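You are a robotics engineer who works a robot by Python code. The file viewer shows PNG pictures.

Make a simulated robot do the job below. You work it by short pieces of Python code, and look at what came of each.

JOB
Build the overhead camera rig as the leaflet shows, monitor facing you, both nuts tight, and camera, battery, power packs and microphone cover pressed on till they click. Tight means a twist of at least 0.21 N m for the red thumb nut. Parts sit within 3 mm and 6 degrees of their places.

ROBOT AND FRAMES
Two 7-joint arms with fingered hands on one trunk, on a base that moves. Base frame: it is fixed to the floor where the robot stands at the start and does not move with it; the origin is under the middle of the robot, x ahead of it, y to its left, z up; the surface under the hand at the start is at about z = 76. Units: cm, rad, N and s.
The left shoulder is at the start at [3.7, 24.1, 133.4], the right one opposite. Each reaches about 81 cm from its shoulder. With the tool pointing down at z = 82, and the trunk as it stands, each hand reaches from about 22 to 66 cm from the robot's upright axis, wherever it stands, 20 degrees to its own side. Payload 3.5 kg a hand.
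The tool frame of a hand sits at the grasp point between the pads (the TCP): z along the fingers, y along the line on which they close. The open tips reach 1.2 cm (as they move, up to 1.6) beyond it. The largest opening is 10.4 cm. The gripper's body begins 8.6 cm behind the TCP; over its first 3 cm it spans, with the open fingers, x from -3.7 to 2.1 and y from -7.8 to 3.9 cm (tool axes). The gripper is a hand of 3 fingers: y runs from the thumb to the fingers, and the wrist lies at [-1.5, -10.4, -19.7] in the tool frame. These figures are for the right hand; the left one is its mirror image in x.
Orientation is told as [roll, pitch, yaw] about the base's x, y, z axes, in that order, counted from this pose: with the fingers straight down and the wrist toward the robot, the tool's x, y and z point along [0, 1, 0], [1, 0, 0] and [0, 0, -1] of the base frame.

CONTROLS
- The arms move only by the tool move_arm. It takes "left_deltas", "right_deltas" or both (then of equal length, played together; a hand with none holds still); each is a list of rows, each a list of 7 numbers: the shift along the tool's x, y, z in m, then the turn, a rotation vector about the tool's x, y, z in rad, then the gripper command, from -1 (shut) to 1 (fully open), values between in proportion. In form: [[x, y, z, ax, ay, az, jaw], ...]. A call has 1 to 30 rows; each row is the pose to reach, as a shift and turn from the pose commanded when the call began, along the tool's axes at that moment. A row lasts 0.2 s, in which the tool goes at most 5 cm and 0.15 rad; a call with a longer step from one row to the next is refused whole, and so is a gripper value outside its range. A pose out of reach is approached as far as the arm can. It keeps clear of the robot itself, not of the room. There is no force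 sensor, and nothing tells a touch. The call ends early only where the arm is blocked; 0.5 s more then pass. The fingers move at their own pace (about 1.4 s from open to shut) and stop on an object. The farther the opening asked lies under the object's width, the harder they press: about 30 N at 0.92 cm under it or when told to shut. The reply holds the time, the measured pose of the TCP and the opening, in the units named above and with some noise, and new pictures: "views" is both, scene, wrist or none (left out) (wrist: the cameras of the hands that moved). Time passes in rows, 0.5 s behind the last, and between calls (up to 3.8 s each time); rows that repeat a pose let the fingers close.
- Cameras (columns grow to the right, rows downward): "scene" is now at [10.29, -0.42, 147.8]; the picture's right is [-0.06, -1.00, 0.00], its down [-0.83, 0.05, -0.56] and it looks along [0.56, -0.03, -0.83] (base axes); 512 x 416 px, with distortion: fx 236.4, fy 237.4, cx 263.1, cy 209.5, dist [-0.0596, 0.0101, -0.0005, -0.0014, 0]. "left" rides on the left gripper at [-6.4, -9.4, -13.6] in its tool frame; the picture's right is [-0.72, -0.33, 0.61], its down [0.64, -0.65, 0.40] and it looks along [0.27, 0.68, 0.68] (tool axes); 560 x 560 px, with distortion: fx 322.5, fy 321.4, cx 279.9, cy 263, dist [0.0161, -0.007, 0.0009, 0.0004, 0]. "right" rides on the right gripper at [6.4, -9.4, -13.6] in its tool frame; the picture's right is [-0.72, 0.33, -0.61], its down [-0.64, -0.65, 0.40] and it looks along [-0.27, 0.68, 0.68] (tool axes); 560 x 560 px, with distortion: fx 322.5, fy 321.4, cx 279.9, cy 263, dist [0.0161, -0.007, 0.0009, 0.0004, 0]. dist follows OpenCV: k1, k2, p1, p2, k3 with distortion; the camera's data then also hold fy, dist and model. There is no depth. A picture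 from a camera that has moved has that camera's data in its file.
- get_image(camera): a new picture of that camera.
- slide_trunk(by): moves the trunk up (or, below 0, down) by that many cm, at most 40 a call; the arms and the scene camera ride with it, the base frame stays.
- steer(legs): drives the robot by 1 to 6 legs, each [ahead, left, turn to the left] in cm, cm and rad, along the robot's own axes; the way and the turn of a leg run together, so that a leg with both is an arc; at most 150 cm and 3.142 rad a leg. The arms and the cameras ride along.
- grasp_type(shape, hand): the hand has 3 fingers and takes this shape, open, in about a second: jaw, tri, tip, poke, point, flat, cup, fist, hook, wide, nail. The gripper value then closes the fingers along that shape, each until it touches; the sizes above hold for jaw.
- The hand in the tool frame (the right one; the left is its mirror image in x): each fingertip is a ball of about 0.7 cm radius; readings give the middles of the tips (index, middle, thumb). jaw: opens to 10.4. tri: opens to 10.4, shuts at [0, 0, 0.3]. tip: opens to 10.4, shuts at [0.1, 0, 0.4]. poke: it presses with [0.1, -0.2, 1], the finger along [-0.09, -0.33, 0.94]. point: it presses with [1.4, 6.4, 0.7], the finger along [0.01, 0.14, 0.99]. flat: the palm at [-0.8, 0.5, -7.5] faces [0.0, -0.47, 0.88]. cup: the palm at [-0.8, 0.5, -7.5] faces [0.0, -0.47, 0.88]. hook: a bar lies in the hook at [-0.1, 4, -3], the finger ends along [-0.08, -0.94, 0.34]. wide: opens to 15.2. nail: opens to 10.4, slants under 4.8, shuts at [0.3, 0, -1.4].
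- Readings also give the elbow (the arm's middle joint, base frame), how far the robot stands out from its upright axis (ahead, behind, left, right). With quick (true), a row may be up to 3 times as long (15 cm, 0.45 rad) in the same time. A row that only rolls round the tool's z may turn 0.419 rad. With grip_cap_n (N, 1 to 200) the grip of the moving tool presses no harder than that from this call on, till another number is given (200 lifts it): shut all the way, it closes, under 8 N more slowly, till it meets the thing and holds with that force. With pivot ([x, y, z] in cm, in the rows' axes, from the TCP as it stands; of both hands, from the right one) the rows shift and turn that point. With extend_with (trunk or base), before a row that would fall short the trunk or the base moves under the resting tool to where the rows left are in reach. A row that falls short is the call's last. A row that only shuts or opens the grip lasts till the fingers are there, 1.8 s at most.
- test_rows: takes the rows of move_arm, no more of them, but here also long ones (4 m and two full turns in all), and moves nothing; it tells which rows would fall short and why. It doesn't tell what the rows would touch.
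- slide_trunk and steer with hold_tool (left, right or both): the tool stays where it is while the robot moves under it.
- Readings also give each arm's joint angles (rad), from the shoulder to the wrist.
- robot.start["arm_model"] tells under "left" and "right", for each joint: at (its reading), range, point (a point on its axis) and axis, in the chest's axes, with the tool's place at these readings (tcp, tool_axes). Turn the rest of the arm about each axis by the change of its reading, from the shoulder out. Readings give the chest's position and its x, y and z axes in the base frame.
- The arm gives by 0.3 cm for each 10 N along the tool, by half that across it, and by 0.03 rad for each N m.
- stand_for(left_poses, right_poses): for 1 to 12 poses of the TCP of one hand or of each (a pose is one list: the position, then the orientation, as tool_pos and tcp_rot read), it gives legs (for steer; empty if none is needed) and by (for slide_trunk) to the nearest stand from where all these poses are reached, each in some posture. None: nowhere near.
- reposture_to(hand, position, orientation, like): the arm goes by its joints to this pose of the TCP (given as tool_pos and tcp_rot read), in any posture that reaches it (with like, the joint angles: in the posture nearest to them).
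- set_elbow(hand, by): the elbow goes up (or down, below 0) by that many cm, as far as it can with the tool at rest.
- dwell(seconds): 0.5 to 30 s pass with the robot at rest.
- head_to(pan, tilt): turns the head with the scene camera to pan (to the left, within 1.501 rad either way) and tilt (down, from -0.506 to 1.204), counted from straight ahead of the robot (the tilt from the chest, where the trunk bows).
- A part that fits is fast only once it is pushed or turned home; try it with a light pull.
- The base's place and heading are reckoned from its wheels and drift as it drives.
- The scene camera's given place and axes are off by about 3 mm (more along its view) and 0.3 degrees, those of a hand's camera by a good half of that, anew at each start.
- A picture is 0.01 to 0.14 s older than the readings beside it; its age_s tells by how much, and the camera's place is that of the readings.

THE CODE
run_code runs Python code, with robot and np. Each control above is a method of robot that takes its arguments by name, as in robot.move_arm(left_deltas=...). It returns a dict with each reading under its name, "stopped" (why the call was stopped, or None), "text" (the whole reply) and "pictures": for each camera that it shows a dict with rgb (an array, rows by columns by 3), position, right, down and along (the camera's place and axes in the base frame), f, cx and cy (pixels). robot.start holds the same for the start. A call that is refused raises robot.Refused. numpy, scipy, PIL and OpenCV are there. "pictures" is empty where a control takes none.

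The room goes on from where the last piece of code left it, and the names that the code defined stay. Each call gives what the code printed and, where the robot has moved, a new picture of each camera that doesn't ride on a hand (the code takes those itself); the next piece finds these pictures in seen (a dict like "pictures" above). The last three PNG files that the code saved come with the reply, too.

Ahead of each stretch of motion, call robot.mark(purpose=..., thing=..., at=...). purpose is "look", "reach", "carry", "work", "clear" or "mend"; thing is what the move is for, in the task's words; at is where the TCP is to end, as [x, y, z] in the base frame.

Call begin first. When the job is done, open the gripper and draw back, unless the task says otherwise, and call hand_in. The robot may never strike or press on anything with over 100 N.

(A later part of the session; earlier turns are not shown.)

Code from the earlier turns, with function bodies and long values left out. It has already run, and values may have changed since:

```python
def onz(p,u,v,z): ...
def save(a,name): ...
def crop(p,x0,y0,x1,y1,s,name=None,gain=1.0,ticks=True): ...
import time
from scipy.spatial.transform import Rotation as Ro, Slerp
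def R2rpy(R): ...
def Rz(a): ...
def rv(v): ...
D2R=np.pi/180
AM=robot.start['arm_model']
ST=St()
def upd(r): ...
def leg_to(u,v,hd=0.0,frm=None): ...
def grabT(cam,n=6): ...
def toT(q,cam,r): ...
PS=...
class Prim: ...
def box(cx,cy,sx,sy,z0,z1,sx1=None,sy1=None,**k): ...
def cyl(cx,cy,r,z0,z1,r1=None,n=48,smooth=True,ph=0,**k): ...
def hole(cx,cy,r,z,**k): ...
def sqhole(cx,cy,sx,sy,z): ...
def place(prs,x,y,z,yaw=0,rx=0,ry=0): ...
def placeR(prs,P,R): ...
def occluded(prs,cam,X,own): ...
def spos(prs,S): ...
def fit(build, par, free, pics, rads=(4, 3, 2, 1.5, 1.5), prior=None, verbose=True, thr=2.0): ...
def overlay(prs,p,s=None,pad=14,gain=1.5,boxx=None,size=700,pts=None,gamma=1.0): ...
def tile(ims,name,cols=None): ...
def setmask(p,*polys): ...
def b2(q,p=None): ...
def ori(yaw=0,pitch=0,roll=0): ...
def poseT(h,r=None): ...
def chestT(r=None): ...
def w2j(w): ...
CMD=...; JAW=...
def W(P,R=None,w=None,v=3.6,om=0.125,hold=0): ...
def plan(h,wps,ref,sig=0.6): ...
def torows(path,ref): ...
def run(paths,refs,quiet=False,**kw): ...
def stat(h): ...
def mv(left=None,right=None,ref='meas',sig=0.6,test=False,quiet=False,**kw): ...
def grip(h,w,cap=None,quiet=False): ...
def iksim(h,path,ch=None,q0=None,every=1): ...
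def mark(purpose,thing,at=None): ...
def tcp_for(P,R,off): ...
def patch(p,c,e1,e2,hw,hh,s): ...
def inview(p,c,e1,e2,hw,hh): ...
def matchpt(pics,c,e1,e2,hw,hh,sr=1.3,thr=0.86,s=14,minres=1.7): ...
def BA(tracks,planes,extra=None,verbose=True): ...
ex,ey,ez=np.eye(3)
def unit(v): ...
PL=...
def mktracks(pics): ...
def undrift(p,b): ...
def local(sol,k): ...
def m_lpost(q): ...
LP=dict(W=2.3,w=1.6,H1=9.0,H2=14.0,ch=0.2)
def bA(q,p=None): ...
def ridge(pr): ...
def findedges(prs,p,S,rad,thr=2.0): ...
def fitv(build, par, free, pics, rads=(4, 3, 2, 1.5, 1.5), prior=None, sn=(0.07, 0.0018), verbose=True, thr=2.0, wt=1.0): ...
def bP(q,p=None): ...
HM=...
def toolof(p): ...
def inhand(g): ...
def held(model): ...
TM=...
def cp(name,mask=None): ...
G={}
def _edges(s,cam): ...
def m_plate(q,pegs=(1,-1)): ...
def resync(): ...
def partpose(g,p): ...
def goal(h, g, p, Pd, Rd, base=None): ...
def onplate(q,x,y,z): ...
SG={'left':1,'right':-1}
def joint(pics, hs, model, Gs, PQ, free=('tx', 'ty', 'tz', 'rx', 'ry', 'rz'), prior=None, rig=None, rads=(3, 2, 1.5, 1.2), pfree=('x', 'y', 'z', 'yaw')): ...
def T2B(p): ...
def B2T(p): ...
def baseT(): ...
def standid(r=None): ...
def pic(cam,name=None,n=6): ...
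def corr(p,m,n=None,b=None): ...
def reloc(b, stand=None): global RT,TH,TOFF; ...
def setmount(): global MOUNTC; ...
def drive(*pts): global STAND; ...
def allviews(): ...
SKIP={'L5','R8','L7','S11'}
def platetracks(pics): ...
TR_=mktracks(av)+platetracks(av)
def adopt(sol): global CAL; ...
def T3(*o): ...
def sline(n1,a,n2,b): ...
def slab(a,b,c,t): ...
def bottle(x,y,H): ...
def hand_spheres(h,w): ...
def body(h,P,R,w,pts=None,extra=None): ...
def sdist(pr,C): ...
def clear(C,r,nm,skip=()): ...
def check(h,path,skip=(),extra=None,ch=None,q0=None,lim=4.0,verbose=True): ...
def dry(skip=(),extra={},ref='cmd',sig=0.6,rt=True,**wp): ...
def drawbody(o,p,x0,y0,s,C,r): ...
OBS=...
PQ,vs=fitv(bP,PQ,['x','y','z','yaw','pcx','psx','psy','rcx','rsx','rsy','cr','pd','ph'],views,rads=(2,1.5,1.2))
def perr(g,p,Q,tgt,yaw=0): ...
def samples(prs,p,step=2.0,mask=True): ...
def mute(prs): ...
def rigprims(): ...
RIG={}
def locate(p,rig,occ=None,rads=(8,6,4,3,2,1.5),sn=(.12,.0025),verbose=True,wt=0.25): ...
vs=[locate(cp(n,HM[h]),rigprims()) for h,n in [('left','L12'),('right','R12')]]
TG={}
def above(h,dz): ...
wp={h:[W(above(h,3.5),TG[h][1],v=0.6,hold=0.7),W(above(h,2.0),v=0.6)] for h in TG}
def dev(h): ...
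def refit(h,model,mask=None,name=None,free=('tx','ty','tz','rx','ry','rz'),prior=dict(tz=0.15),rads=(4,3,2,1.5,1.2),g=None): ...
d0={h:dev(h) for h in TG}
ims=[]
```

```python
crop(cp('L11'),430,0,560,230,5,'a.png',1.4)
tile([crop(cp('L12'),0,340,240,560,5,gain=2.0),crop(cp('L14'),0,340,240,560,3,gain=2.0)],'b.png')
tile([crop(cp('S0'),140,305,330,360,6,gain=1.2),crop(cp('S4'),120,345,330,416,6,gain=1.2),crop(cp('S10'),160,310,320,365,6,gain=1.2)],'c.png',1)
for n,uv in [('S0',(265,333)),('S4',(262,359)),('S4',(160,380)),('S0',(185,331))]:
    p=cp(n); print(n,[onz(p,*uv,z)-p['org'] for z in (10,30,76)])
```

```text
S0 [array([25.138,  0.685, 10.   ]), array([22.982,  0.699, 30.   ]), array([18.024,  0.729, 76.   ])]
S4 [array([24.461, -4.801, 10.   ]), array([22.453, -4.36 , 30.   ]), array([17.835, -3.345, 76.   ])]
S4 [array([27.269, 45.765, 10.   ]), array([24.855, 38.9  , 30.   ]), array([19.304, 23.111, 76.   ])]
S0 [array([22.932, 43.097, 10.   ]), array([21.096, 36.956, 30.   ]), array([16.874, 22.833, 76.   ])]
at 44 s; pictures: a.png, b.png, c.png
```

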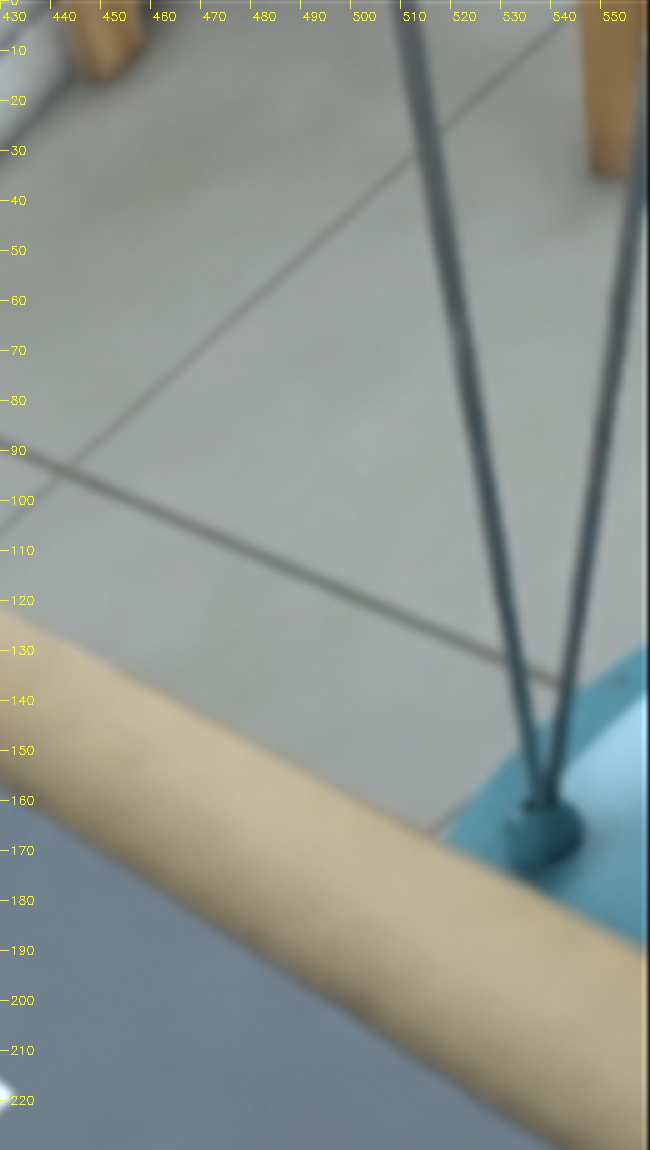

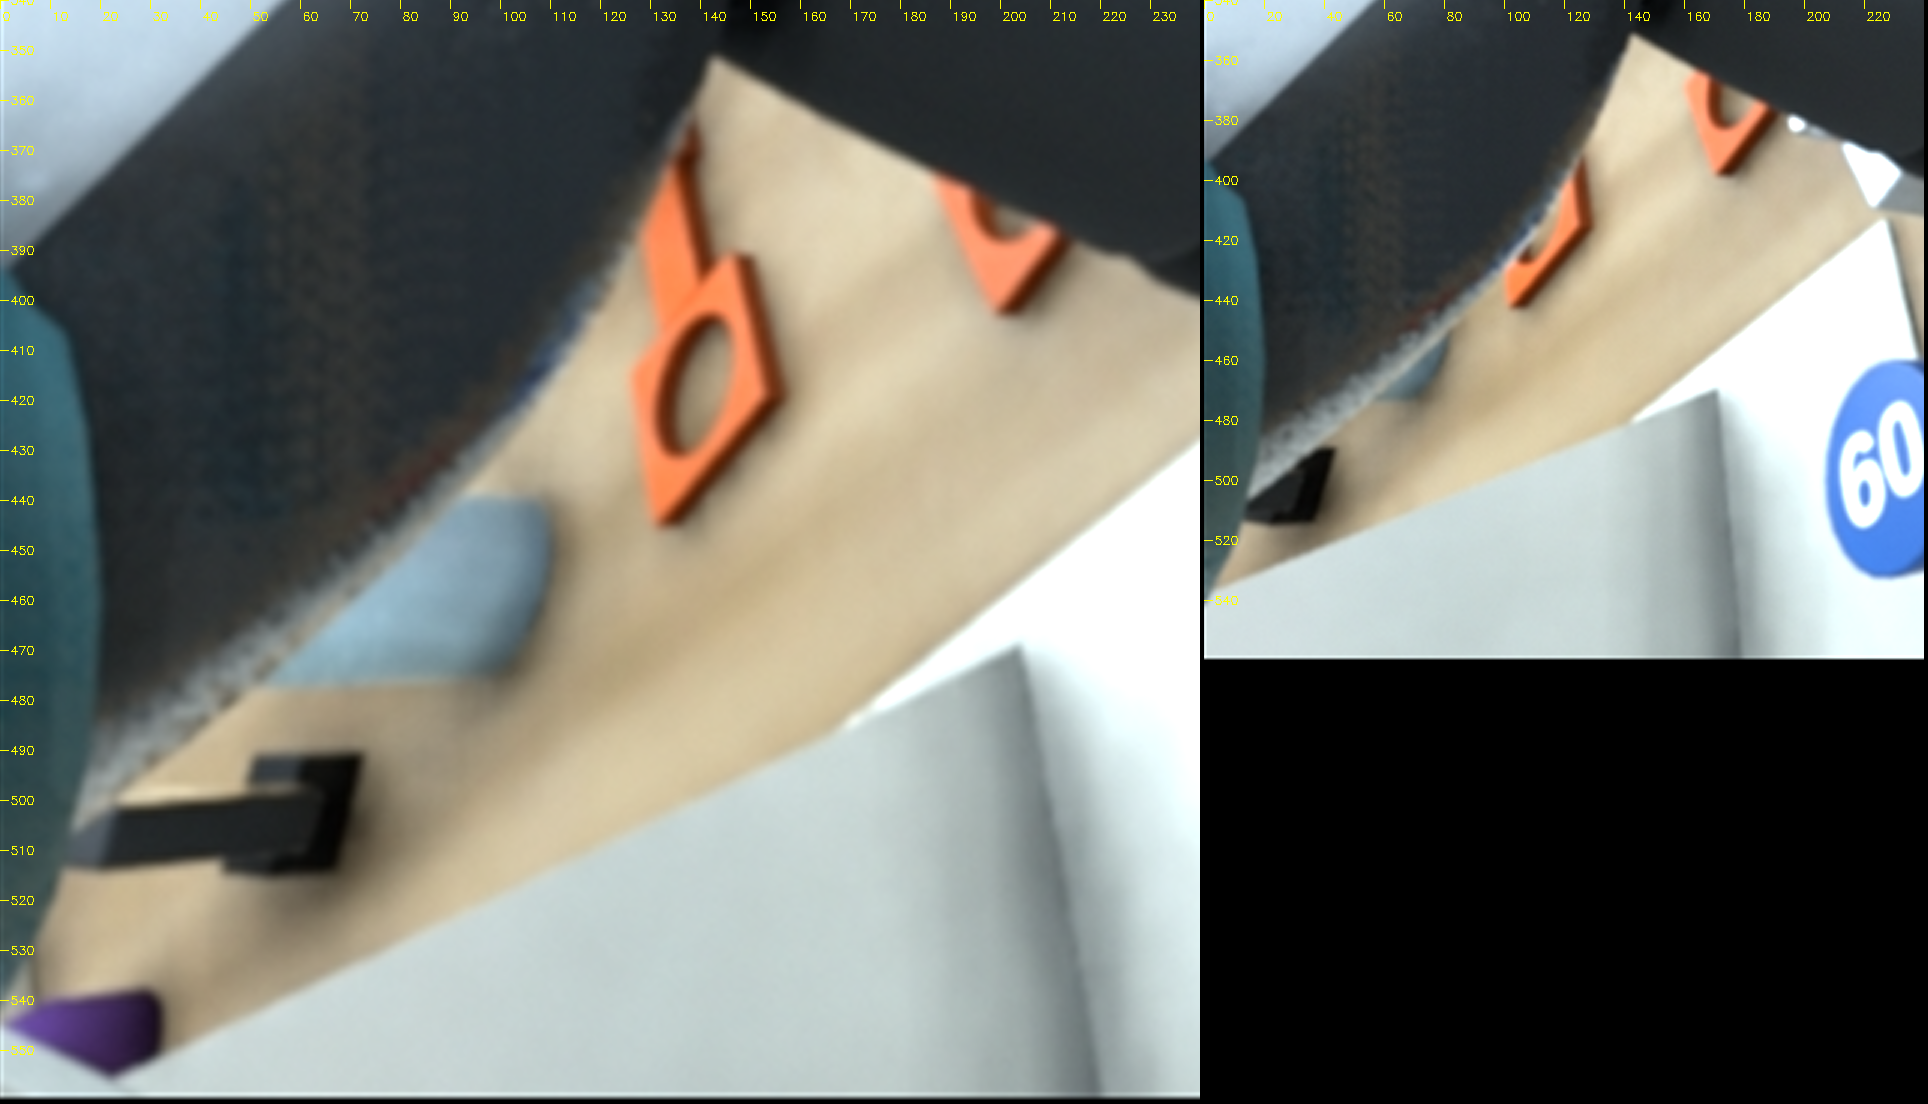

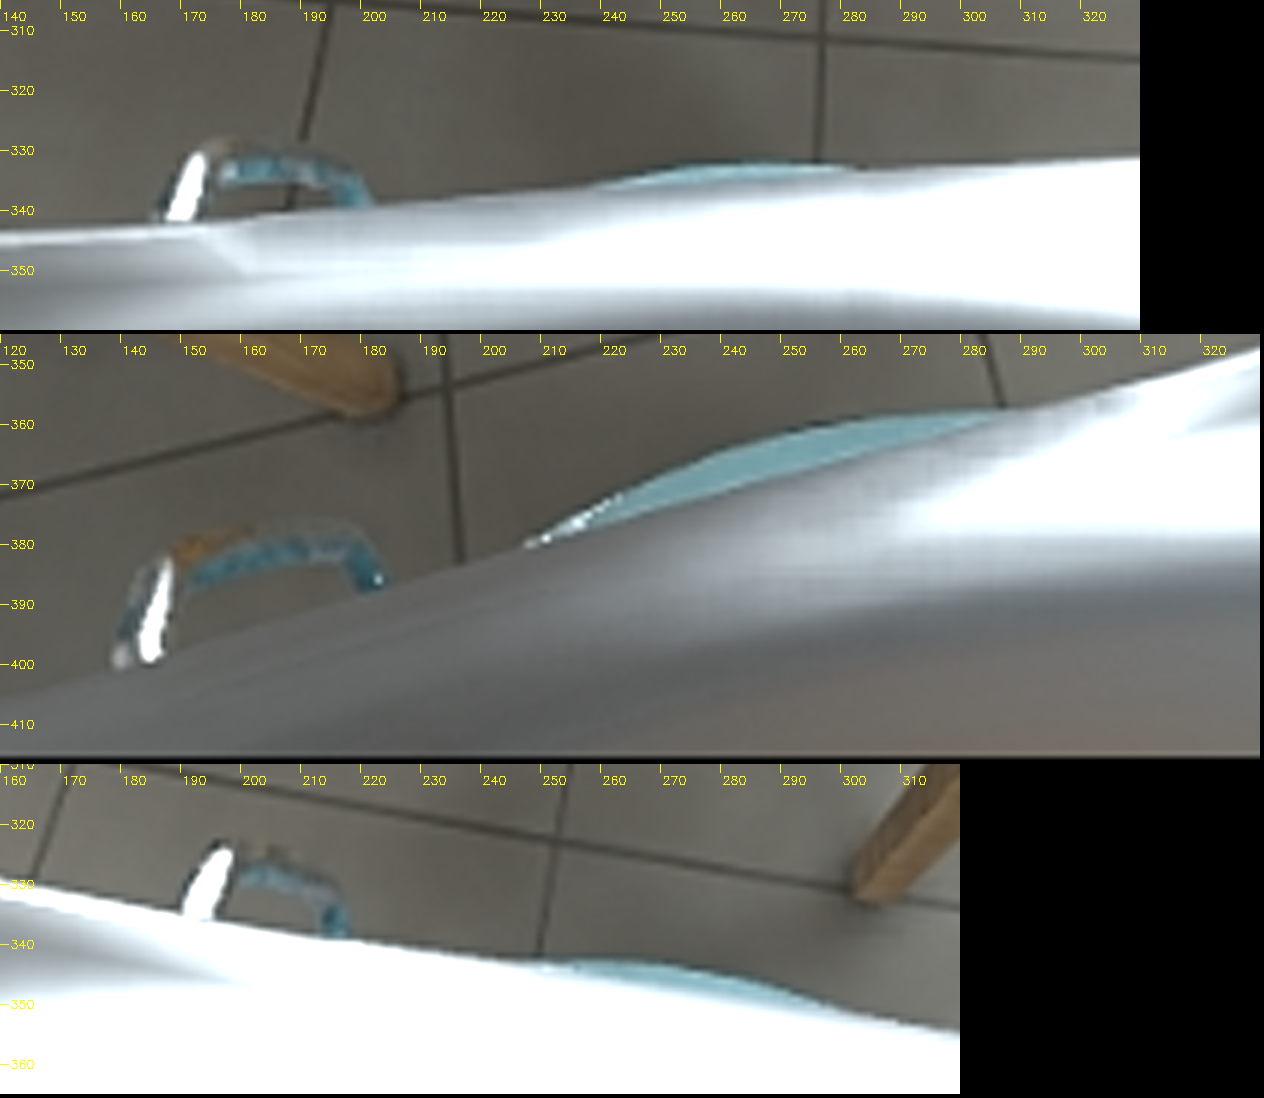

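```python
p=cp('L11'); print([onz(p,539,167,z)-p['org'] for z in (15,25,35)],[onz(p,512,0,z)-p['org'] for z in (30,50,70)])
ZT=75.87
vL12=locate(cp('L12',HM['left']),rigprims(),verbose=False); vL12['mask']=None
setmask(vL12,[(0,230),(300,200),(300,420),(215,388),(143,350),(130,385),(105,428),(50,478),(0,520)])
vS11=cp('S11',[(100,100),(300,100),(300,182),(150,182)]);vS10=cp('S10',[(183,191),(220,191),(220,260),(150,260),(150,200)],);setmask(vS10,[(0,160),(170,174),(175,260),(0,260)],[(195,170),(215,170),(215,200),(195,200)])
for n,p,uvs,z in [('a2',vL12,[(146.5,391),(153.5,419),(131.5,444),(126,416)],ZT+.6),('a1',vL12,[(199.5,402)],ZT+.6),('a1',vS11,[(183.5,201.5),(196,201),(195.5,192),(184,192.5)],ZT+.6),('s1',vS10,[(190.5,178.3)],ZT+2),('s2',vS10,[(164.5,171.8)],ZT+2)]:
    print(n,[onz(p,u,v,z)[:2] for u,v in uvs])
AQ=dict(L=8.3,rs=4.8,rt=0.6,hr=1.6,nw=1.6,nt=0.6,ss=2.6,sh=2.0,hs=1.7)
def m_arm(q): return [box(0,0,q['ss'],q['ss'],0,q['sh']),sqhole(0,0,q['hs'],q['hs'],q['sh']),box(-q['L'],0,q['rs'],q['rs'],0,q['rt']),hole(-q['L'],0,q['hr'],q['rt']),box((-q['L']+q['rs']/2-q['ss']/2)/2,0,q['L']-q['rs']/2-q['ss']/2,q['nw'],0,q['nt'],use='t')]
def b2a(q,p=None): return place(m_arm(q),q['x1'],q['y1'],ZT,q['a1'])+place(m_arm(q),q['x2'],q['y2'],ZT,q['a2'])
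qa=dict(AQ,x1=73.7,y1=-25.2,a1=0.25,x2=75.3,y2=-13.5,a2=0.05)
tile([overlay(b2a(qa),p,size=600,gain=1.3) for p in [vL12,vS11,vS10]],'a.png')
```

```text
[array([  1.84, -23.48,  15.  ]), array([  6.62 , -17.586,  25.   ]), array([ 11.4  , -11.692,  35.   ])] [array([-28.012, -62.912,  30.   ]), array([ -8.372, -37.98 ,  50.   ]), array([ 11.269, -13.048,  70.   ])]
a2 [array([ 69.94, -16.06]), array([ 65.367, -17.03 ]), array([ 64.632, -12.339]), array([ 69.015, -11.311])]
a1 [array([ 62.767, -25.335])]
a1 [array([ 63.103, -25.39 ]), array([ 64.089, -30.111]), array([ 68.385, -28.466]), array([ 67.433, -24.003])]
s1 [array([ 73.941, -24.816])]
s2 [array([ 75.846, -12.681])]
at 44 s; pictures: a.png
```

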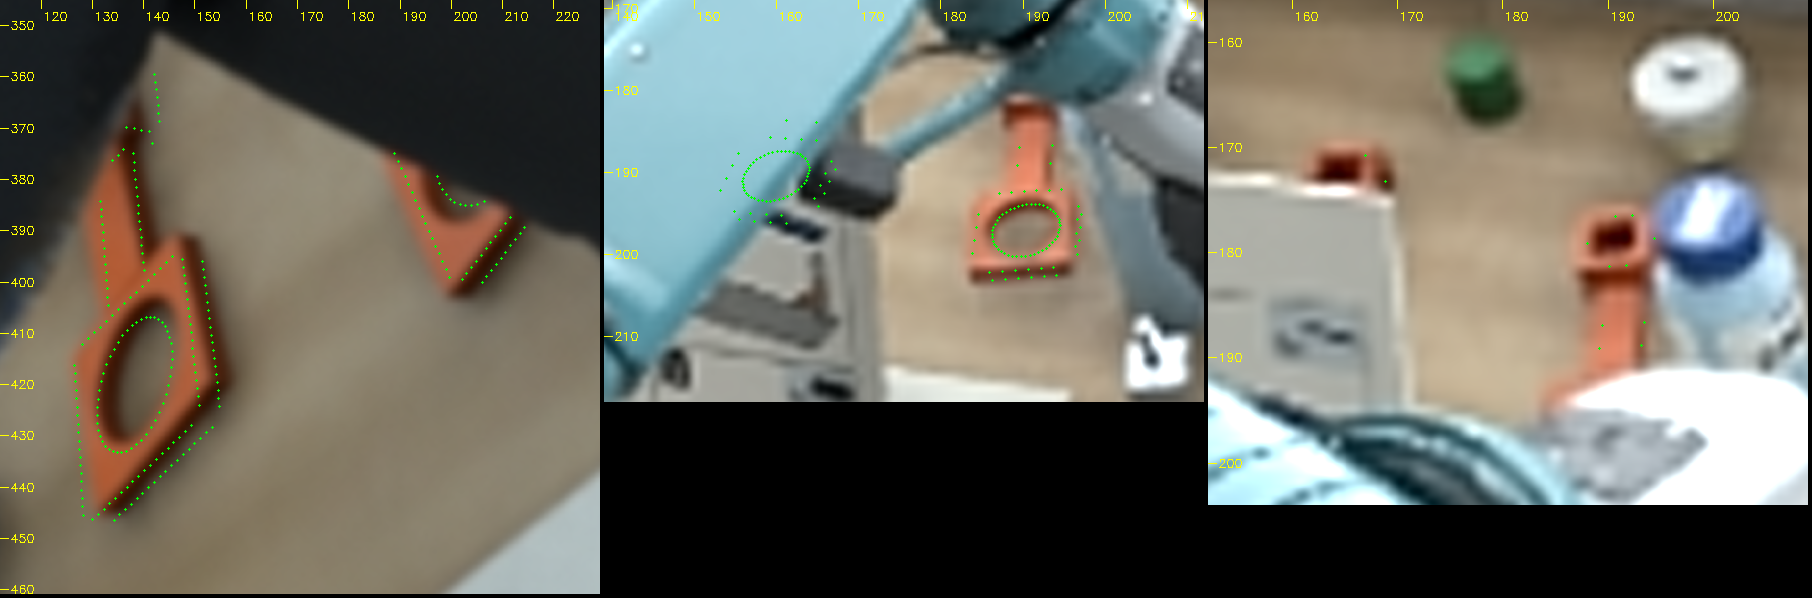

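```python
qa.update(x1=73.9,y1=-24.9,a1=0.26,x2=75.6,y2=-12.7,a2=0.18)
qa=fit(b2a,qa,['x1','y1','a1','x2','y2','a2','L','rs','hr'],[vL12,vS11,vS10],rads=(3,2,1.5),prior=dict(L=.3,rs=.3,hr=.2))
OBS['arm1']=place(m_arm(qa),qa['x1'],qa['y1'],ZT,qa['a1'])[::2];OBS['arm2']=place(m_arm(qa),qa['x2'],qa['y2'],ZT,qa['a2'])[::2]
OBS['monitor']=place([box(0,0,1.2,7.5,1.3,6),box(0,0,2.8,3,0,1.5)],65.5,4,ZT,-0.5)
lib8=r'''
_AX={h:np.array([unit(a) for a in AM[h]['axis']]) for h in AM}; _PT={h:np.array(AM[h]['point']) for h in AM}
_K={h:[np.array([[0,-a[2],a[1]],[a[2],0,-a[0]],[-a[1],a[0],0]]) for a in _AX[h]] for h in AM}; _K2={h:[k@k for k in _K[h]] for h in AM}
_TA={h:Ro.from_matrix(np.array(AM[h]['tool_axes']).T).as_matrix() for h in AM}; I3=np.eye(3)
def fk(h,q,ch=None):
    m=AM[h]; cp_,cR=ch or chestT(); R=cR; t=cp_; pts=np.zeros((7,3));axs=np.zeros((7,3))
    for i in range(7):
        p=_PT[h][i]; pts[i]=R@p+t; axs[i]=R@_AX[h][i]; a=q[i]-m['at'][i]
        R=R@(I3+np.sin(a)*_K[h][i]+(1-np.cos(a))*_K2[h][i]); t=pts[i]-R@p
    return R@np.array(m['tcp'])+t,R@_TA[h],pts,axs
def logR(R):
    v=np.array([R[2,1]-R[1,2],R[0,2]-R[2,0],R[1,0]-R[0,1]])/2; s=np.linalg.norm(v); a=np.arctan2(s,(np.trace(R)-1)/2)
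    return v*(a/s if s>1e-9 else 1)
def ik(h,P,R,q0,ch=None,w=0,it=40):
    lo,hi=np.array(AM[h]['range']).T; lo=lo+0.01; hi=hi-0.01; q=np.clip(np.array(q0,float),lo,hi); ch=ch or chestT()
    for k in range(it):
        p,Rr,pts,axs=fk(h,q,ch); e=np.r_[P-p,20*logR(R@Rr.T)]; n=np.linalg.norm(e)
        if n<0.01: break
        J=np.vstack([np.cross(axs,p-pts).T,20*axs.T]); e=e*min(1,8/n); act=np.ones(7)
        for _ in range(2):
            Ja=J*act; dq=Ja.T@np.linalg.solve(Ja@Ja.T+(0.5+0.3*min(n,8))*np.eye(6),e)
            bad=((q<=lo)&(dq<0))|((q>=hi)&(dq>0))
            if not bad.any(): break
            act[bad]=0
        q=np.clip(q+dq,lo,hi)
    return q,n
def chestat(u,v,hd,z=133.4,pitch=0.048,fw=1.8): return np.array([u,v,z])+Rz(hd)@[fw,0,0],Rz(hd)@rv([0,pitch,0])
QN={'right':np.array([0.4,0.35,-0.4,1.5,0.1,-1.2,0.3]),'left':np.array([0.4,0.35,-0.4,1.5,0.1,-1.2,0.3])}
def evalpose(h,P,R,w,ch,skip=(),q0=None,extra=None):
    q,e=ik(h,P,R,QN[h] if q0 is None else q0,ch)
    if e>0.1: return None
    pts=fk(h,q,ch)[2]; C,r,nm=body(h,P,R,w,pts,extra); c=clear(C[-18:],r[-18:],nm[-18:],skip); k=min(c,key=lambda a:c[a][0])
    lo,hi=np.array(AM[h]['range']).T
    return dict(q=q,clr=c[k][0],what=k,marg=np.minimum(q-lo,hi-q).min(),elb=pts[3])
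def handclear(h,P,R,w,skip=(),lim=4,extra=None):
    c=clear(*body(h,P,R,w,None,extra),skip); return ', '.join('%s %.1f(%s)'%(k,*v) for k,v in sorted(c.items(),key=lambda a:a[1][0]) if v[0]<lim)
'''
open('lib8.py','w').write(lib8); exec(lib8)
for i in '12':
    for h in ['right','left']:
        for dy in [np.pi/2,-np.pi/2,0]:
            print(i,h,round(dy,1),handclear(h,np.array([qa['x'+i],qa['y'+i],77.4]),ori(qa['a'+i]+dy),4.5,skip=('table','arm'+i)))
res=[]
for hd in [20,35,50,65]:
  for z in [133.4,125,118]:
    for v in range(-45,-5,5):
        ch=chestat(12,v,hd*D2R,z)
        e=[evalpose('right',np.array([qa['x'+i],qa['y'+i],77.4]),ori(qa['a'+i]+np.pi/2),4.5,ch) for i in '12']+[evalpose('right',np.array([53,y,87.7]),ori(np.pi/2),4.5,ch) for y in (-46,-83)]
        if e[0] and e[1]: print(hd,z,v,[None if a is None else (round(a['q'][3],2),round(a['clr'],1),round(a['marg'],2)) for a in e].__repr__().replace('np.float64',''))
```

```text
fit: x1=73.715(0.122), y1=-24.789(0.101), a1=0.258(0.011), x2=75.548(0.124), y2=-12.724(0.059), a2=0.168(0.007), L=8.348(0.127), rs=4.889(0.032), hr=1.751(0.018) | rms 0.24 n 377
1 right 1.6 b180 2.2(cam)
1 right -1.6 lamp1 3.9(finger)
1 right 0 lamp1 0.2(finger), b180 2.0(wrist)
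1 left 1.6 
1 left -1.6 lamp1 3.4(finger)
1 left 0 b180 -1.1(cam), lamp1 0.4(finger)
2 right 1.6 b135 1.0(finger), pk1 3.9(thumb)
2 right -1.6 b135 0.7(cam), b120 1.5(cuff), pk1 3.4(finger)
2 right 0 b120 0.2(cam), pk1 1.7(finger)
2 left 1.6 b135 1.3(finger), b120 3.3(finger), pk1 3.9(thumb)
2 left -1.6 b120 -0.9(cam), b135 -0.2(cuff), pk1 2.9(finger)
2 left 0 pk1 2.1(finger), b120 2.8(cuff), b135 4.0(knuckle)
35 125 -15 [((0.72), (3.4), (0.69)), ((0.42), (0.9), (0.39)), ((1.87), (20.7), (0.01)), None]
35 125 -10 [((0.67), (1.6), (0.63)), ((0.57), (0.0), (0.53)), ((1.71), (20.7), (0.02)), None]
35 118 -25 [((0.99), (4.2), (0.7)), ((0.52), (-1.8), (0.49)), ((2.22), (20.7), (0.1)), ((0.41), (24.4), (0.1))]
35 118 -20 [((1.04), (3.9), (0.68)), ((0.76), (-1.9), (0.72)), ((2.12), (20.7), (0.01)), None]
35 118 -15 [((1.04), (3.8), (0.65)), ((0.88), (-2.6), (0.74)), ((1.99), (20.7), (0.01)), None]
35 118 -10 [((1.0), (3.1), (0.62)), ((0.95), (-4.1), (0.71)), ((1.83), (20.6), (0.01)), None]
50 125 -30 [((1.02), (6.7), (0.94)), ((0.59), (2.2), (0.55)), ((2.22), (20.7), (0.02)), ((0.4), (25.7), (0.11))]
50 125 -25 [((1.06), (6.8), (0.94)), ((0.8), (2.0), (0.77)), ((2.11), (20.7), (0.01)), None]
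50 125 -20 [((1.07), (6.7), (0.93)), ((0.92), (1.4), (0.88)), ((1.98), (20.7), (0.02)), None]
50 125 -15 [((1.03), (6.8), (0.89)), ((0.98), (1.1), (0.95)), ((1.82), (20.6), (0.02)), None]
50 125 -10 [((0.95), (4.9), (0.8)), ((1.0), (0.9), (0.95)), ((1.64), (19.8), (0.02)), None]
50 118 -35 [((1.19), (5.8), (0.83)), ((0.74), (3.3), (0.7)), ((2.43), (20.7), (0.01)), ((1.15), (23.5), (0.01))]
50 118 -30 [((1.27), (5.8), (0.84)), ((0.96), (3.1), (0.85)), ((2.35), (20.7), (0.01)), ((0.72), (21.4), (0.01))]
50 118 -25 [((1.3), (5.9), (0.87)), ((1.1), (2.3), (0.86)), ((2.24), (20.0), (0.01)), None]
50 118 -20 [((1.31), (6.0), (0.89)), ((1.18), (0.9), (0.86)), ((2.1), (19.5), (0.01)), None]
50 118 -15 [((1.28), (6.1), (0.86)), ((1.24), (-0.4), (0.88)), ((1.94), (19.4), (0.02)), None]
50 118 -10 [((1.21), (4.9), (0.69)), ((1.25), (-1.3), (0.89)), ((1.75), (19.3), (0.01)), None]
65 133.4 -30 [((0.78), (8.6), (0.7)), ((0.32), (7.1), (0.28)), ((1.93), (20.7), (0.02)), None]
65 133.4 -25 [((0.78), (8.3), (0.75)), ((0.59), (6.6), (0.55)), ((1.8), (20.7), (0.02)), None]
65 133.4 -20 [((0.72), (7.5), (0.69)), ((0.68), (7.6), (0.64)), ((1.64), (20.6), (0.03)), None]
65 133.4 -15 [((0.58), (9.3), (0.55)), ((0.7), (7.5), (0.66)), ((1.45), (19.8), (0.03)), None]
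65 125 -40 [((1.12), (8.0), (1.09)), ((0.65), (4.8), (0.61)), ((2.35), (20.7), (0.02)), ((1.02), (25.9), (0.02))]
65 125 -35 [((1.19), (8.1), (0.99)), ((0.88), (5.4), (0.85)), ((2.27), (20.7), (0.02)), ((0.45), (24.0), (0.02))]
65 125 -30 [((1.23), (8.4), (0.8)), ((1.03), (5.5), (0.99)), ((2.16), (20.7), (0.01)), None]
65 125 -25 [((1.22), (8.0), (0.65)), ((1.11), (5.2), (1.07)), ((2.02), (20.7), (0.02)), None]
65 125 -20 [((1.19), (7.9), (0.49)), ((1.16), (5.9), (0.87)), ((1.86), (20.3), (0.01)), None]
65 125 -15 [((1.11), (8.0), (0.35)), ((1.17), (5.6), (0.77)), ((1.67), (19.4), (0.01)), None]
65 125 -10 [((0.99), (4.9), (0.37)), ((1.15), (4.6), (0.6)), ((1.44), (17.8), (0.02)), None]
65 118 -45 [((1.26), (7.3), (0.95)), ((0.74), (4.0), (0.71)), None, ((1.46), (24.3), (0.01))]
65 118 -40 [((1.36), (7.6), (1.02)), ((0.99), (3.5), (0.93)), ((2.5), (20.7), (0.01)), ((1.17), (21.4), (0.01))]
65 118 -35 [((1.42), (7.8), (0.88)), ((1.16), (3.6), (0.95)), ((2.41), (19.2), (0.02)), None]
65 118 -30 [((1.45), (7.8), (0.55)), ((1.27), (4.4), (1.01)), ((2.29), (17.9), (0.02)), None]
65 118 -25 [((1.45), (7.6), (0.32)), ((1.35), (3.5), (1.04)), ((2.14), (17.6), (0.01)), None]
65 118 -20 [((1.41), (7.2), (0.17)), ((1.39), (3.1), (0.72)), ((1.97), (17.6), (0.01)), None]
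65 118 -15 [((1.35), (5.6), (0.1)), ((1.4), (2.6), (0.46)), ((1.78), (17.5), (0.01)), None]
65 118 -10 [((1.25), (3.4), (0.1)), ((1.38), (2.0), (0.28)), ((1.56), (17.1), (0.01)), None]
at 44 s; pictures: none, as the robot has not moved
```

```python
for s_,nm in [(1,'postL'),(-1,'postR')]:
    RIG[nm]=place(m_lpost(LP),*onplate(PQ,0,s_*18.5,0),PQ['yaw']); OBS[nm]=place(m_lpost(LP),*onplate(PQ,0,s_*18.5,0),PQ['yaw'])
def rob(x,y,z,b=None):
    b=baseT() if b is None else b
    return np.array([b[0],b[1],0])+Rz(b[2])@[x,y,z]
def drivecheck(pts,extra={},skip=()):
    b=baseT(); frm=None; st=[]; cur=b.copy()
    for p in pts:
        l,frm=leg_to(*p,frm=frm)
        for i in range(20):
            cur=cur+np.r_[Rz(cur[2]+l[2]/40)[:2,:2]@np.array(l[:2])/20,l[2]/20]; st.append(cur.copy())
    worst={}
    for h in ['left','right']:
        P,R=poseT(h); C,r,nm=body(h,P,R,JAW[h],fk(h,ST.r[h+'_joint angles'])[2],extra.get(h)); L=(C-[b[0],b[1],0])@Rz(b[2])
        for s_ in st:
            for k,(d,n) in clear(L@Rz(s_[2]).T+[s_[0],s_[1],0],r,nm,skip).items():
                if (h,k) not in worst or d<worst[h,k][0]: worst[h,k]=(d,n)
    print('drive: max u %.1f'%max(s_[0] for s_ in st),', '.join('%s/%s %.1f(%s)'%(*k,*v) for k,v in sorted(worst.items(),key=lambda a:a[1][0]) if v[0]<9))
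    return min(v[0] for v in worst.values())
b=baseT(); print(b)
JAW.update(left=4.8,right=4.8)
wp=dict(left=[W(CMD['left'][0]+[0,0,9.5],v=2.6),W(rob(36,19,102),ori(b[2]))],right=[W(CMD['right'][0]+[0,0,9.5],v=2.6),W(rob(42,-26,104),ori(b[2]-0.7)),W(rob(28,-37,110),ori(b[2]+0.66))])
pa=dry(**wp)
JAW.update(left=0.8,right=0.8)
```

```text
[  2.585 -65.574   0.009]
left n 10 end [ 38.411 -46.249 102.   ] rpy [0.  0.  0.5] ikerr 0.01 q [ 0.07  0.32 -0.32  2.46  0.05 -1.77  0.46] elb [ 10. -33. 104.] | postL 0.5(thumb@2)
right n 24 end [  30.918 -102.319  110.   ] rpy [ 0.   0.  38.3] ikerr 0.14 q [ 1.14  1.98 -1.38  2.38  1.77 -0.65 -0.39] elb [  -2. -118.  138.] | postR 0.5(thumb@2)
arm-arm 15.0
every row is in reach
at 44 s; pictures: scene
```

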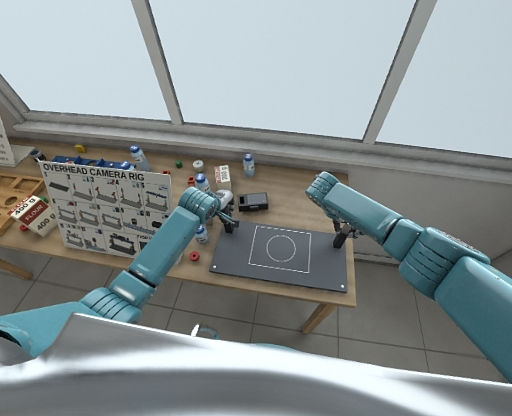

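```python
JAW.update(left=4.8,right=4.8)
wp=dict(left=[W(CMD['left'][0]+[0,0,9.5],v=2.6),W(rob(37,19,102),ori(b[2]))],right=[W(CMD['right'][0]+[0,0,9.5],v=2.6),W(rob(44,-32,103),ori(b[2]-0.6)),W(rob(31,-45,109),ori(b[2]+0.66))])
pa=dry(**wp)
JAW.update(left=0.8,right=0.8)
mark('clear','lower posts',rob(31,-45,109))
def release(hs,w,**kw):
    return run({h:[(CMD[h][0],CMD[h][1],w)] for h in hs},{h:CMD[h] for h in hs},**kw)
release(['left','right'],4.8)
pic('left','L15');pic('right','R15')
mv(**wp,ref='cmd')
drivecheck([(4,-42,32*D2R),(12,-22,65*D2R)])
```

```text
left n 10 end [ 39.411 -46.24  102.   ] rpy [0.  0.  0.5] ikerr 0.01 q [ 0.1   0.31 -0.32  2.43  0.06 -1.77  0.45] elb [ 10. -33. 104.] | postL 0.4(thumb@2)
right n 24 end [  33.991 -110.292  109.   ] rpy [ 0.   0.  38.3] ikerr 0.01 q [ 1.14  1.92 -1.39  2.04  2.06 -0.74 -0.79] elb [   0. -119.  137.] | postR 0.5(thumb@2)
arm-arm 15.0
every row is in reach
left t=46.0 [ 53.198 -46.247  85.23 ] rpy [-0.63  -0.745 -1.143] dev [-0.047  0.076 -0.217] drot(mrad) [ 2. -0. -6.] w 4.69 elb [ 16. -36. 105.] q [ 0.28  0.22 -0.36  1.52  0.07 -1.04  0.36]
right t=46.0 [ 53.17  -83.216  85.35 ] rpy [  0.344  -0.115 -88.748] dev [-0.031 -0.062  0.018] drot(mrad) [-0. -0. -1.] w 4.76 elb [ 31. -89. 115.] q [ 0.94  0.07 -1.27  0.81  0.43 -1.71  2.33]
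left t=51.2 [ 39.414 -46.159 101.9  ] rpy [-0.172 -0.172  0.633] dev [ 0.002  0.081 -0.1  ] drot(mrad) [-3. -3.  2.] w 4.69 elb [ 10. -33. 104.] q [ 0.09  0.31 -0.31  2.44  0.06 -1.76  0.45]
right t=51.2 [  34.085 -110.287  108.95 ] rpy [-0.057 -0.115 38.162] dev [ 0.094  0.005 -0.05 ] drot(mrad) [ 0. -2. -3.] w 4.76 elb [   0. -119.  138.] q [ 1.08  1.93 -1.35  2.05  2.08 -0.71 -0.81]
drive: max u 12.0 left/leaflet 8.9(finger)
at 51 s; pictures: scene
```

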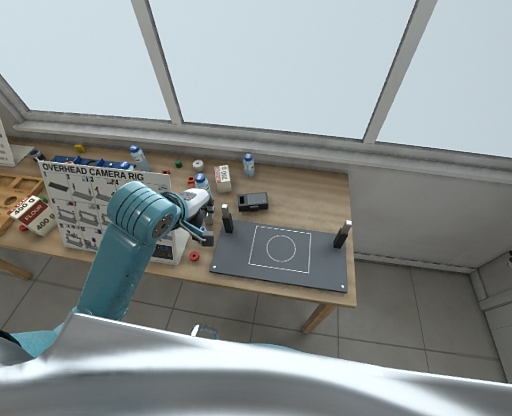

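```python
pic('left','L16');pic('right','R16');pic('scene','S16')
mark('reach','orange lamp arm behind the leaflet',[73.7,-24.8,77.4])
drive((4,-42,32*D2R),(12,-22,65*D2R))
upd(robot.head_to(pan=-1.0,tilt=0.85))
s=pic('scene','S17');r_=pic('right','R17');l=pic('left','L17')
def obsprims(skip=('table','wall')): return sum([v for k,v in OBS.items() if k not in skip],[])
save(overlay(obsprims(),s,boxx=(0,60,512,416),size=1500,gain=1.1),'a.png')
tile([overlay(obsprims(),p,boxx=(0,0,560,560),size=900,gain=1.2) for p in [l,r_]],'b.png')
```

```text
t 55.1 baseT [ 12.296 -22.015] 1.128 chest [ 13.175 -20.317 133.35 ] out [43.4, 24.0, 38.9, 59.9]
  left T [ 10.911  19.606 101.9  ] rpyT(deg) [-0.115 -0.172 65.033] w 4.69 elb [-13.625  -1.424 104.58 ] q [0.089, 0.309, -0.309, 2.435, 0.061, -1.765, 0.447]
  right T [ 66.225 -13.133 108.88 ] rpyT(deg) [ -0.057   0.    102.562] w 4.76 elb [ 59.333 -47.455 137.84 ] q [1.084, 1.927, -1.353, 2.051, 2.08, -0.71, -0.806]
at 57 s; pictures: scene, a.png, b.png
```

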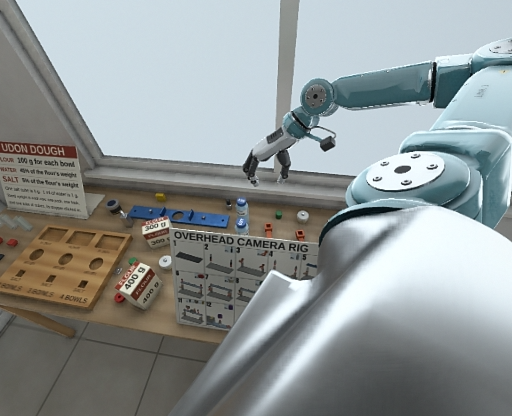

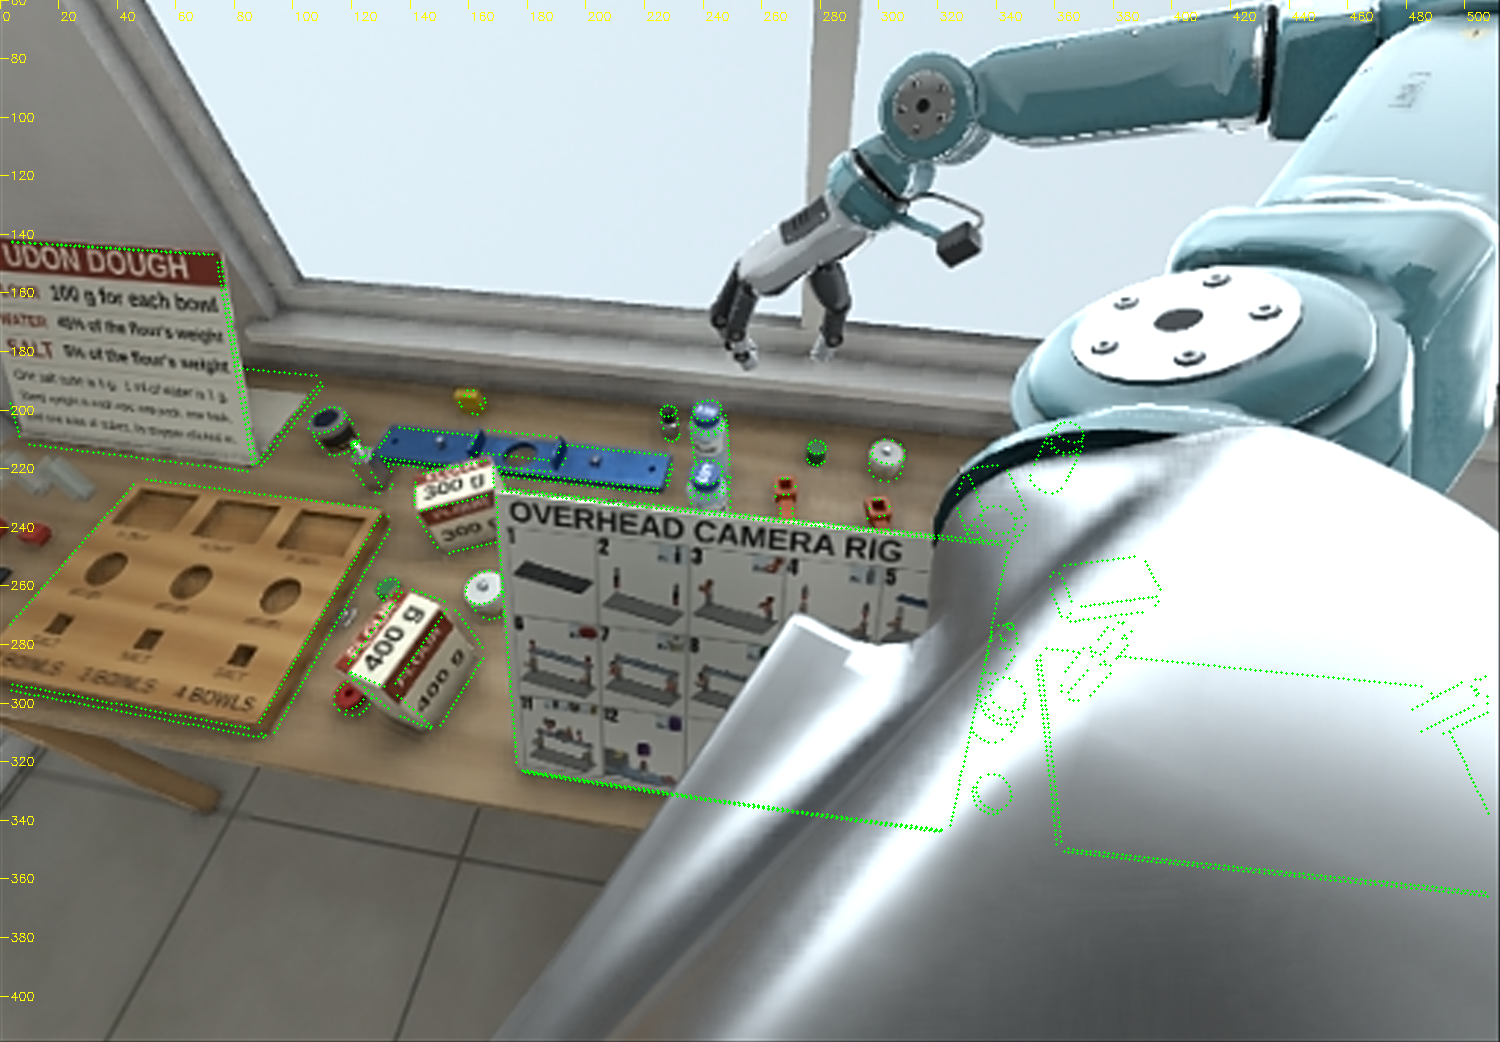

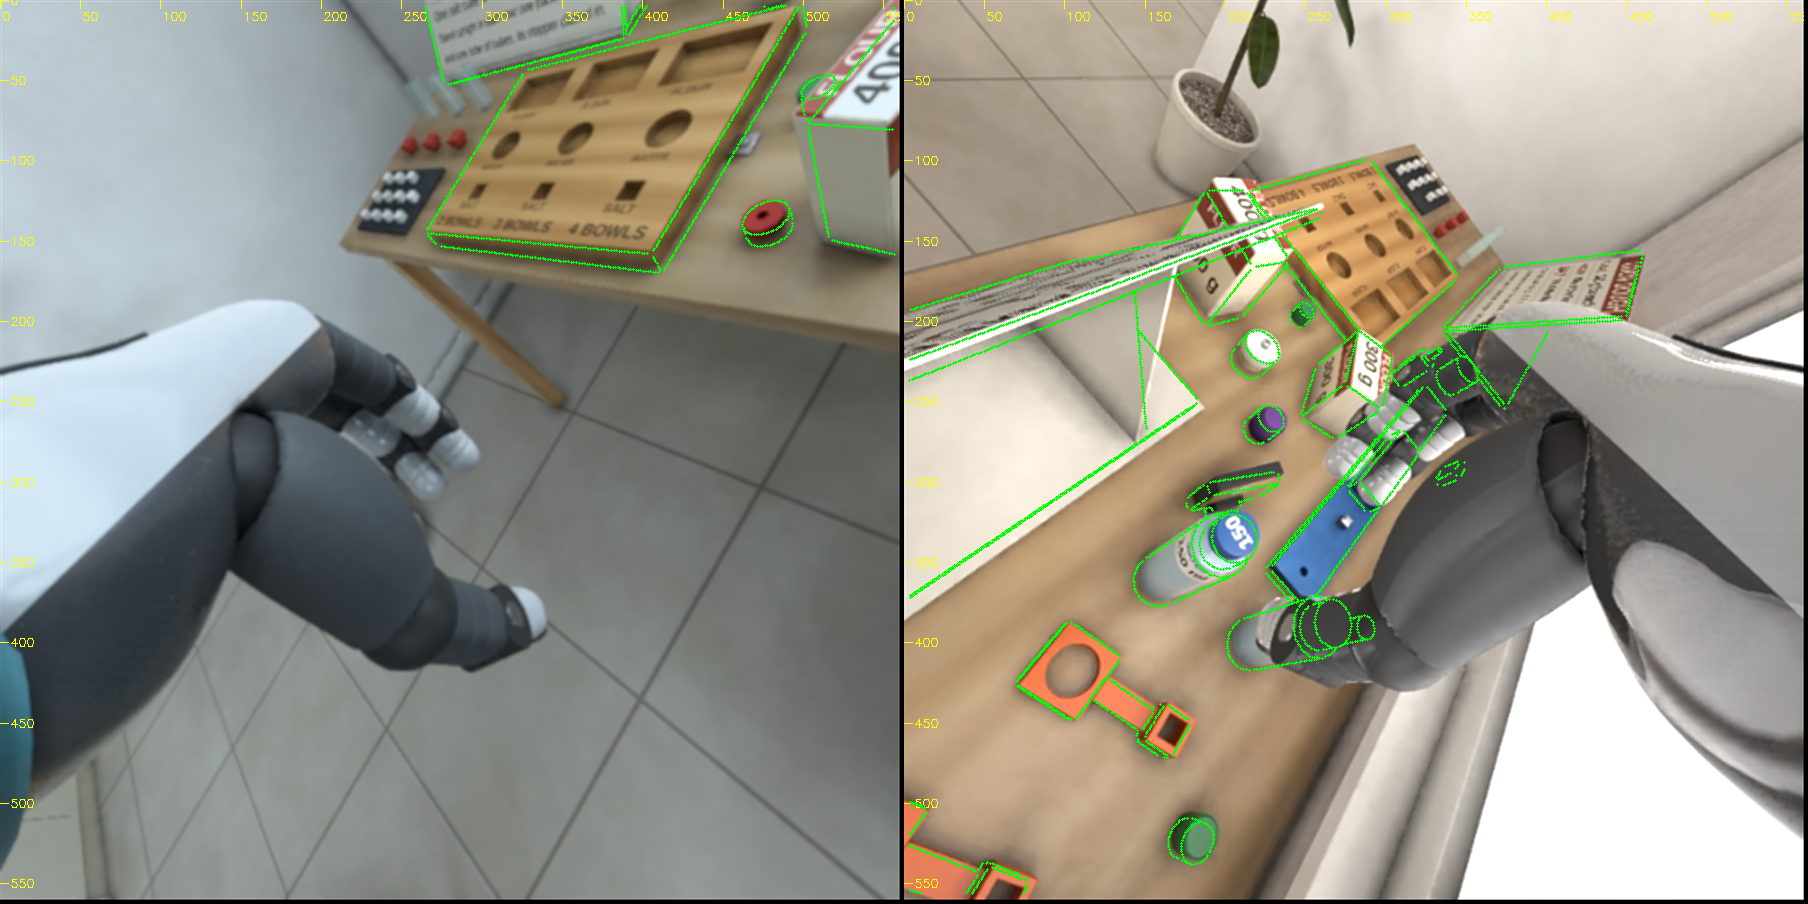

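```python
t0=time.time()
SKIP|={'R12','L14','R14','L15','R15','S16'}|{k for k in PS if k[1:].isdigit() and int(k[1:])>=100}
for k in ['tray','card','leaf','plate']:
    X=np.array([t['X'] for t in TR_ if t['pl']==k]); c,e1,e2,sg=PL[k]; n=np.cross(e1,e2); A=np.c_[np.ones(len(X)),(X-c)@e1,(X-c)@e2]; a=np.linalg.lstsq(A,(X-c)@n,rcond=None)[0]
    if k in('tray','plate'): a[1:]=0; a[0]=np.mean((X-c)@n)
    e1=unit(e1+a[1]*n); e2=unit(e2+a[2]*n); PL[k]=(c+a[0]*n,e1,e2,sg); print(k,PL[k][:3])
def mktracks(pics):
    tr=[]; zt=PL['tray'][0][2]; zp=PL['plate'][0][2]
    for v in [66.6,54.6,42.6]:
        for u,dv,hw,hh in [(55.9,0,.8,2.5),(47.6,0,.8,2.6),(41.5,0,.8,2.2),(39,2.3,1,2.4),(39,-2.3,1,2.4)]:
            c=np.array([u,v+dv,zt]); o=matchpt(pics,c,ex,ey,hw,hh)
            if o: tr.append(dict(X=c,obs=o,pl='tray'))
    for k in ['card','leaf']:
        c0,e1,e2,_=PL[k]; nn=np.cross(e1,e2); nn*=-np.sign(nn[0])
        ps=[p for p in pics if unit(p['position']-c0)@nn>0.25]
        for a in np.arange(-17,18,4.2):
            for b_ in np.arange(-12,13,4):
                c=c0+a*e1+b_*e2; o=matchpt(ps,c,e1,e2,2.2,2.0,sr=1.2)
                if o: tr.append(dict(X=c,obs=o,pl=k))
    for x,y,hw,hh,pl in [(3.11,9.52,0.9,1.5,1),(3.11,-9.52,0.9,1.5,1),(-11.11,9.52,1.5,1.5,1),(-11.11,-9.52,1.5,1.5,1),(-4,0,5.5,5.5,1),(-13.9,20,1,1,0),(-13.9,-20,1,1,0)]:
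        c=onplate(PQ,x,y,0 if pl else .2); o=matchpt(pics,c,ex,ey,hw,hh,sr=1.0,thr=0.86)
        if o: tr.append(dict(X=c,obs=o,pl='plate' if pl else None))
    return tr
TR_=mktracks(allviews()); sol=BA(TR_,PL); print(time.time()-t0)
```

```text
tray (array([50.   , 54.   , 78.639]), array([1., 0., 0.]), array([0., 1., 0.]))
card (array([78.051, 79.983, 88.205]), array([0.006, 1.   , 0.008]), array([0.501, 0.   , 0.866]))
leaf (array([ 45.393, -11.401,  89.588]), array([-0.004,  1.   ,  0.005]), array([0.5  , 0.   , 0.866]))
plate (array([ 48.6, -64. ,  77.2]), array([1., 0., 0.]), array([0., 1., 0.]))
it 39 cost 760.3132301019739 n 2506
left [0.025 0.038 0.129] [-4.624  0.273  1.202] sd [0.064 0.05  0.073] [0.715 0.723 0.683]
right [ 0.166 -0.056  0.561] [ 0.272  0.721 -0.686] sd [0.066 0.05  0.073] [0.758 0.685 0.691]
scene [-0.173 -0.025 -0.074] [ 2.67  -0.633 -1.369] sd [0.036 0.077 0.084] [0.766 0.727 0.764]
  L0 8 med 0.10 [ 0.031 -0.019 -0.069] [-0.8  0.1 -0.4]
  L1 10 med 0.09 [ 0.02  -0.007  0.007] [-0.2  0.4 -0.3]
  L10 42 med 0.03 [-0.013  0.063  0.061] [-1.2 -0.2  0.2]
  L11 5 med 0.04 [ 0.022 -0.056 -0.024] [ 2.1  0.6 -1.7]
  L12 1 med 0.01 [-0.01  -0.01   0.005] [ 0.2 -0.3 -0.1]
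  L16 39 med 0.03 [ 0.028 -0.024  0.038] [ 0.3 -0.3  0.8]
  L17 18 med 0.08 [-0.016  0.019 -0.018] [ 0.5 -0.4 -0.4]
  L2 42 med 0.02 [0.015 0.006 0.039] [-0.7  0.4 -0.2]
  L3 13 med 0.04 [ 0.019 -0.012 -0.067] [-0.7  0.4  2.1]
  L4 9 med 0.03 [-0.03   0.013 -0.022] [0.3 0.3 1.2]
  L6 35 med 0.02 [-0.008  0.022 -0.004] [-1.2 -0.4 -1.4]
  L9 48 med 0.03 [-0.053  0.009  0.061] [ 0.2 -0.6  0.7]
  R0 16 med 0.05 [ 0.071 -0.08  -0.026] [-0.   2.9  0.2]
  R1 39 med 0.05 [0.015 0.009 0.006] [ 0.3  0.3 -0.7]
  R10 3 med 0.03 [-0.058 -0.005  0.001] [-0.4 -1.5  1.2]
  R11 1 med 0.05 [-0.056 -0.054  0.036] [ 2.  -1.5  0.8]
  R16 7 med 0.07 [ 0.001  0.038 -0.027] [-0.8 -0.4 -0.3]
  R17 9 med 0.15 [-0.006  0.017 -0.031] [-0.3 -0.1  0.3]
  R2 21 med 0.03 [-0.038 -0.03   0.006] [ 1.1 -0.5 -0.2]
  R3 40 med 0.03 [-0.036  0.068 -0.085] [-0.2  1.3 -0.4]
  R6 45 med 0.04 [0.061 0.054 0.093] [-0.5  1.  -0.5]
  R7 30 med 0.03 [ 0.09   0.009 -0.008] [-0.9 -0.7 -0.7]
  R9 29 med 0.03 [-0.021 -0.034  0.07 ] [-0.1 -0.6  0.1]
  S0 107 med 0.04 [ 0.029  0.014 -0.024] [-0.1 -0.3 -0.3]
  S1 60 med 0.03 [ 0.026 -0.006 -0.054] [-0.7  1.6 -0.6]
  S10 35 med 0.04 [-0.008  0.018 -0.009] [ 0.1 -0.3  0. ]
  S17 87 med 0.05 [-0.039 -0.018  0.016] [ 0.  -0.6 -0.4]
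  S2 46 med 0.04 [ 0.001 -0.021  0.098] [ 0.9 -0.4  1. ]
  S3 51 med 0.05 [-0.027 -0.012  0.022] [ 0.3 -0.2  0.6]
  S4 85 med 0.03 [ 0.012  0.013 -0.032] [-0.1  0.  -0.2]
  S5 90 med 0.04 [-0.001  0.011 -0.018] [-0.2  0.1 -0.3]
 stand ['s' '0'] [0.076 0.059 0.003]
 stand ['s' '1'] [0.012 0.078 0.003]
 stand ['s' '2'] [-0.112  0.063  0.003]
 stand ['s' '3'] [0.24  0.014 0.003]
 stand ['s' '19'] [-0.144 -0.147  0.002]
 plane tray [ 0.009 -0.    -0.   ] 0.10399383111063065
 plane card [-0.181 -0.001  0.001] 0.33907880657225586
 plane leaf [ 0.072 -0.003  0.   ] 0.27448818536585445
 plane plate [ 0.007  0.    -0.   ] 0.10772407773834082
42.09050416946411
at 57 s; pictures: none, as the robot has not moved
```

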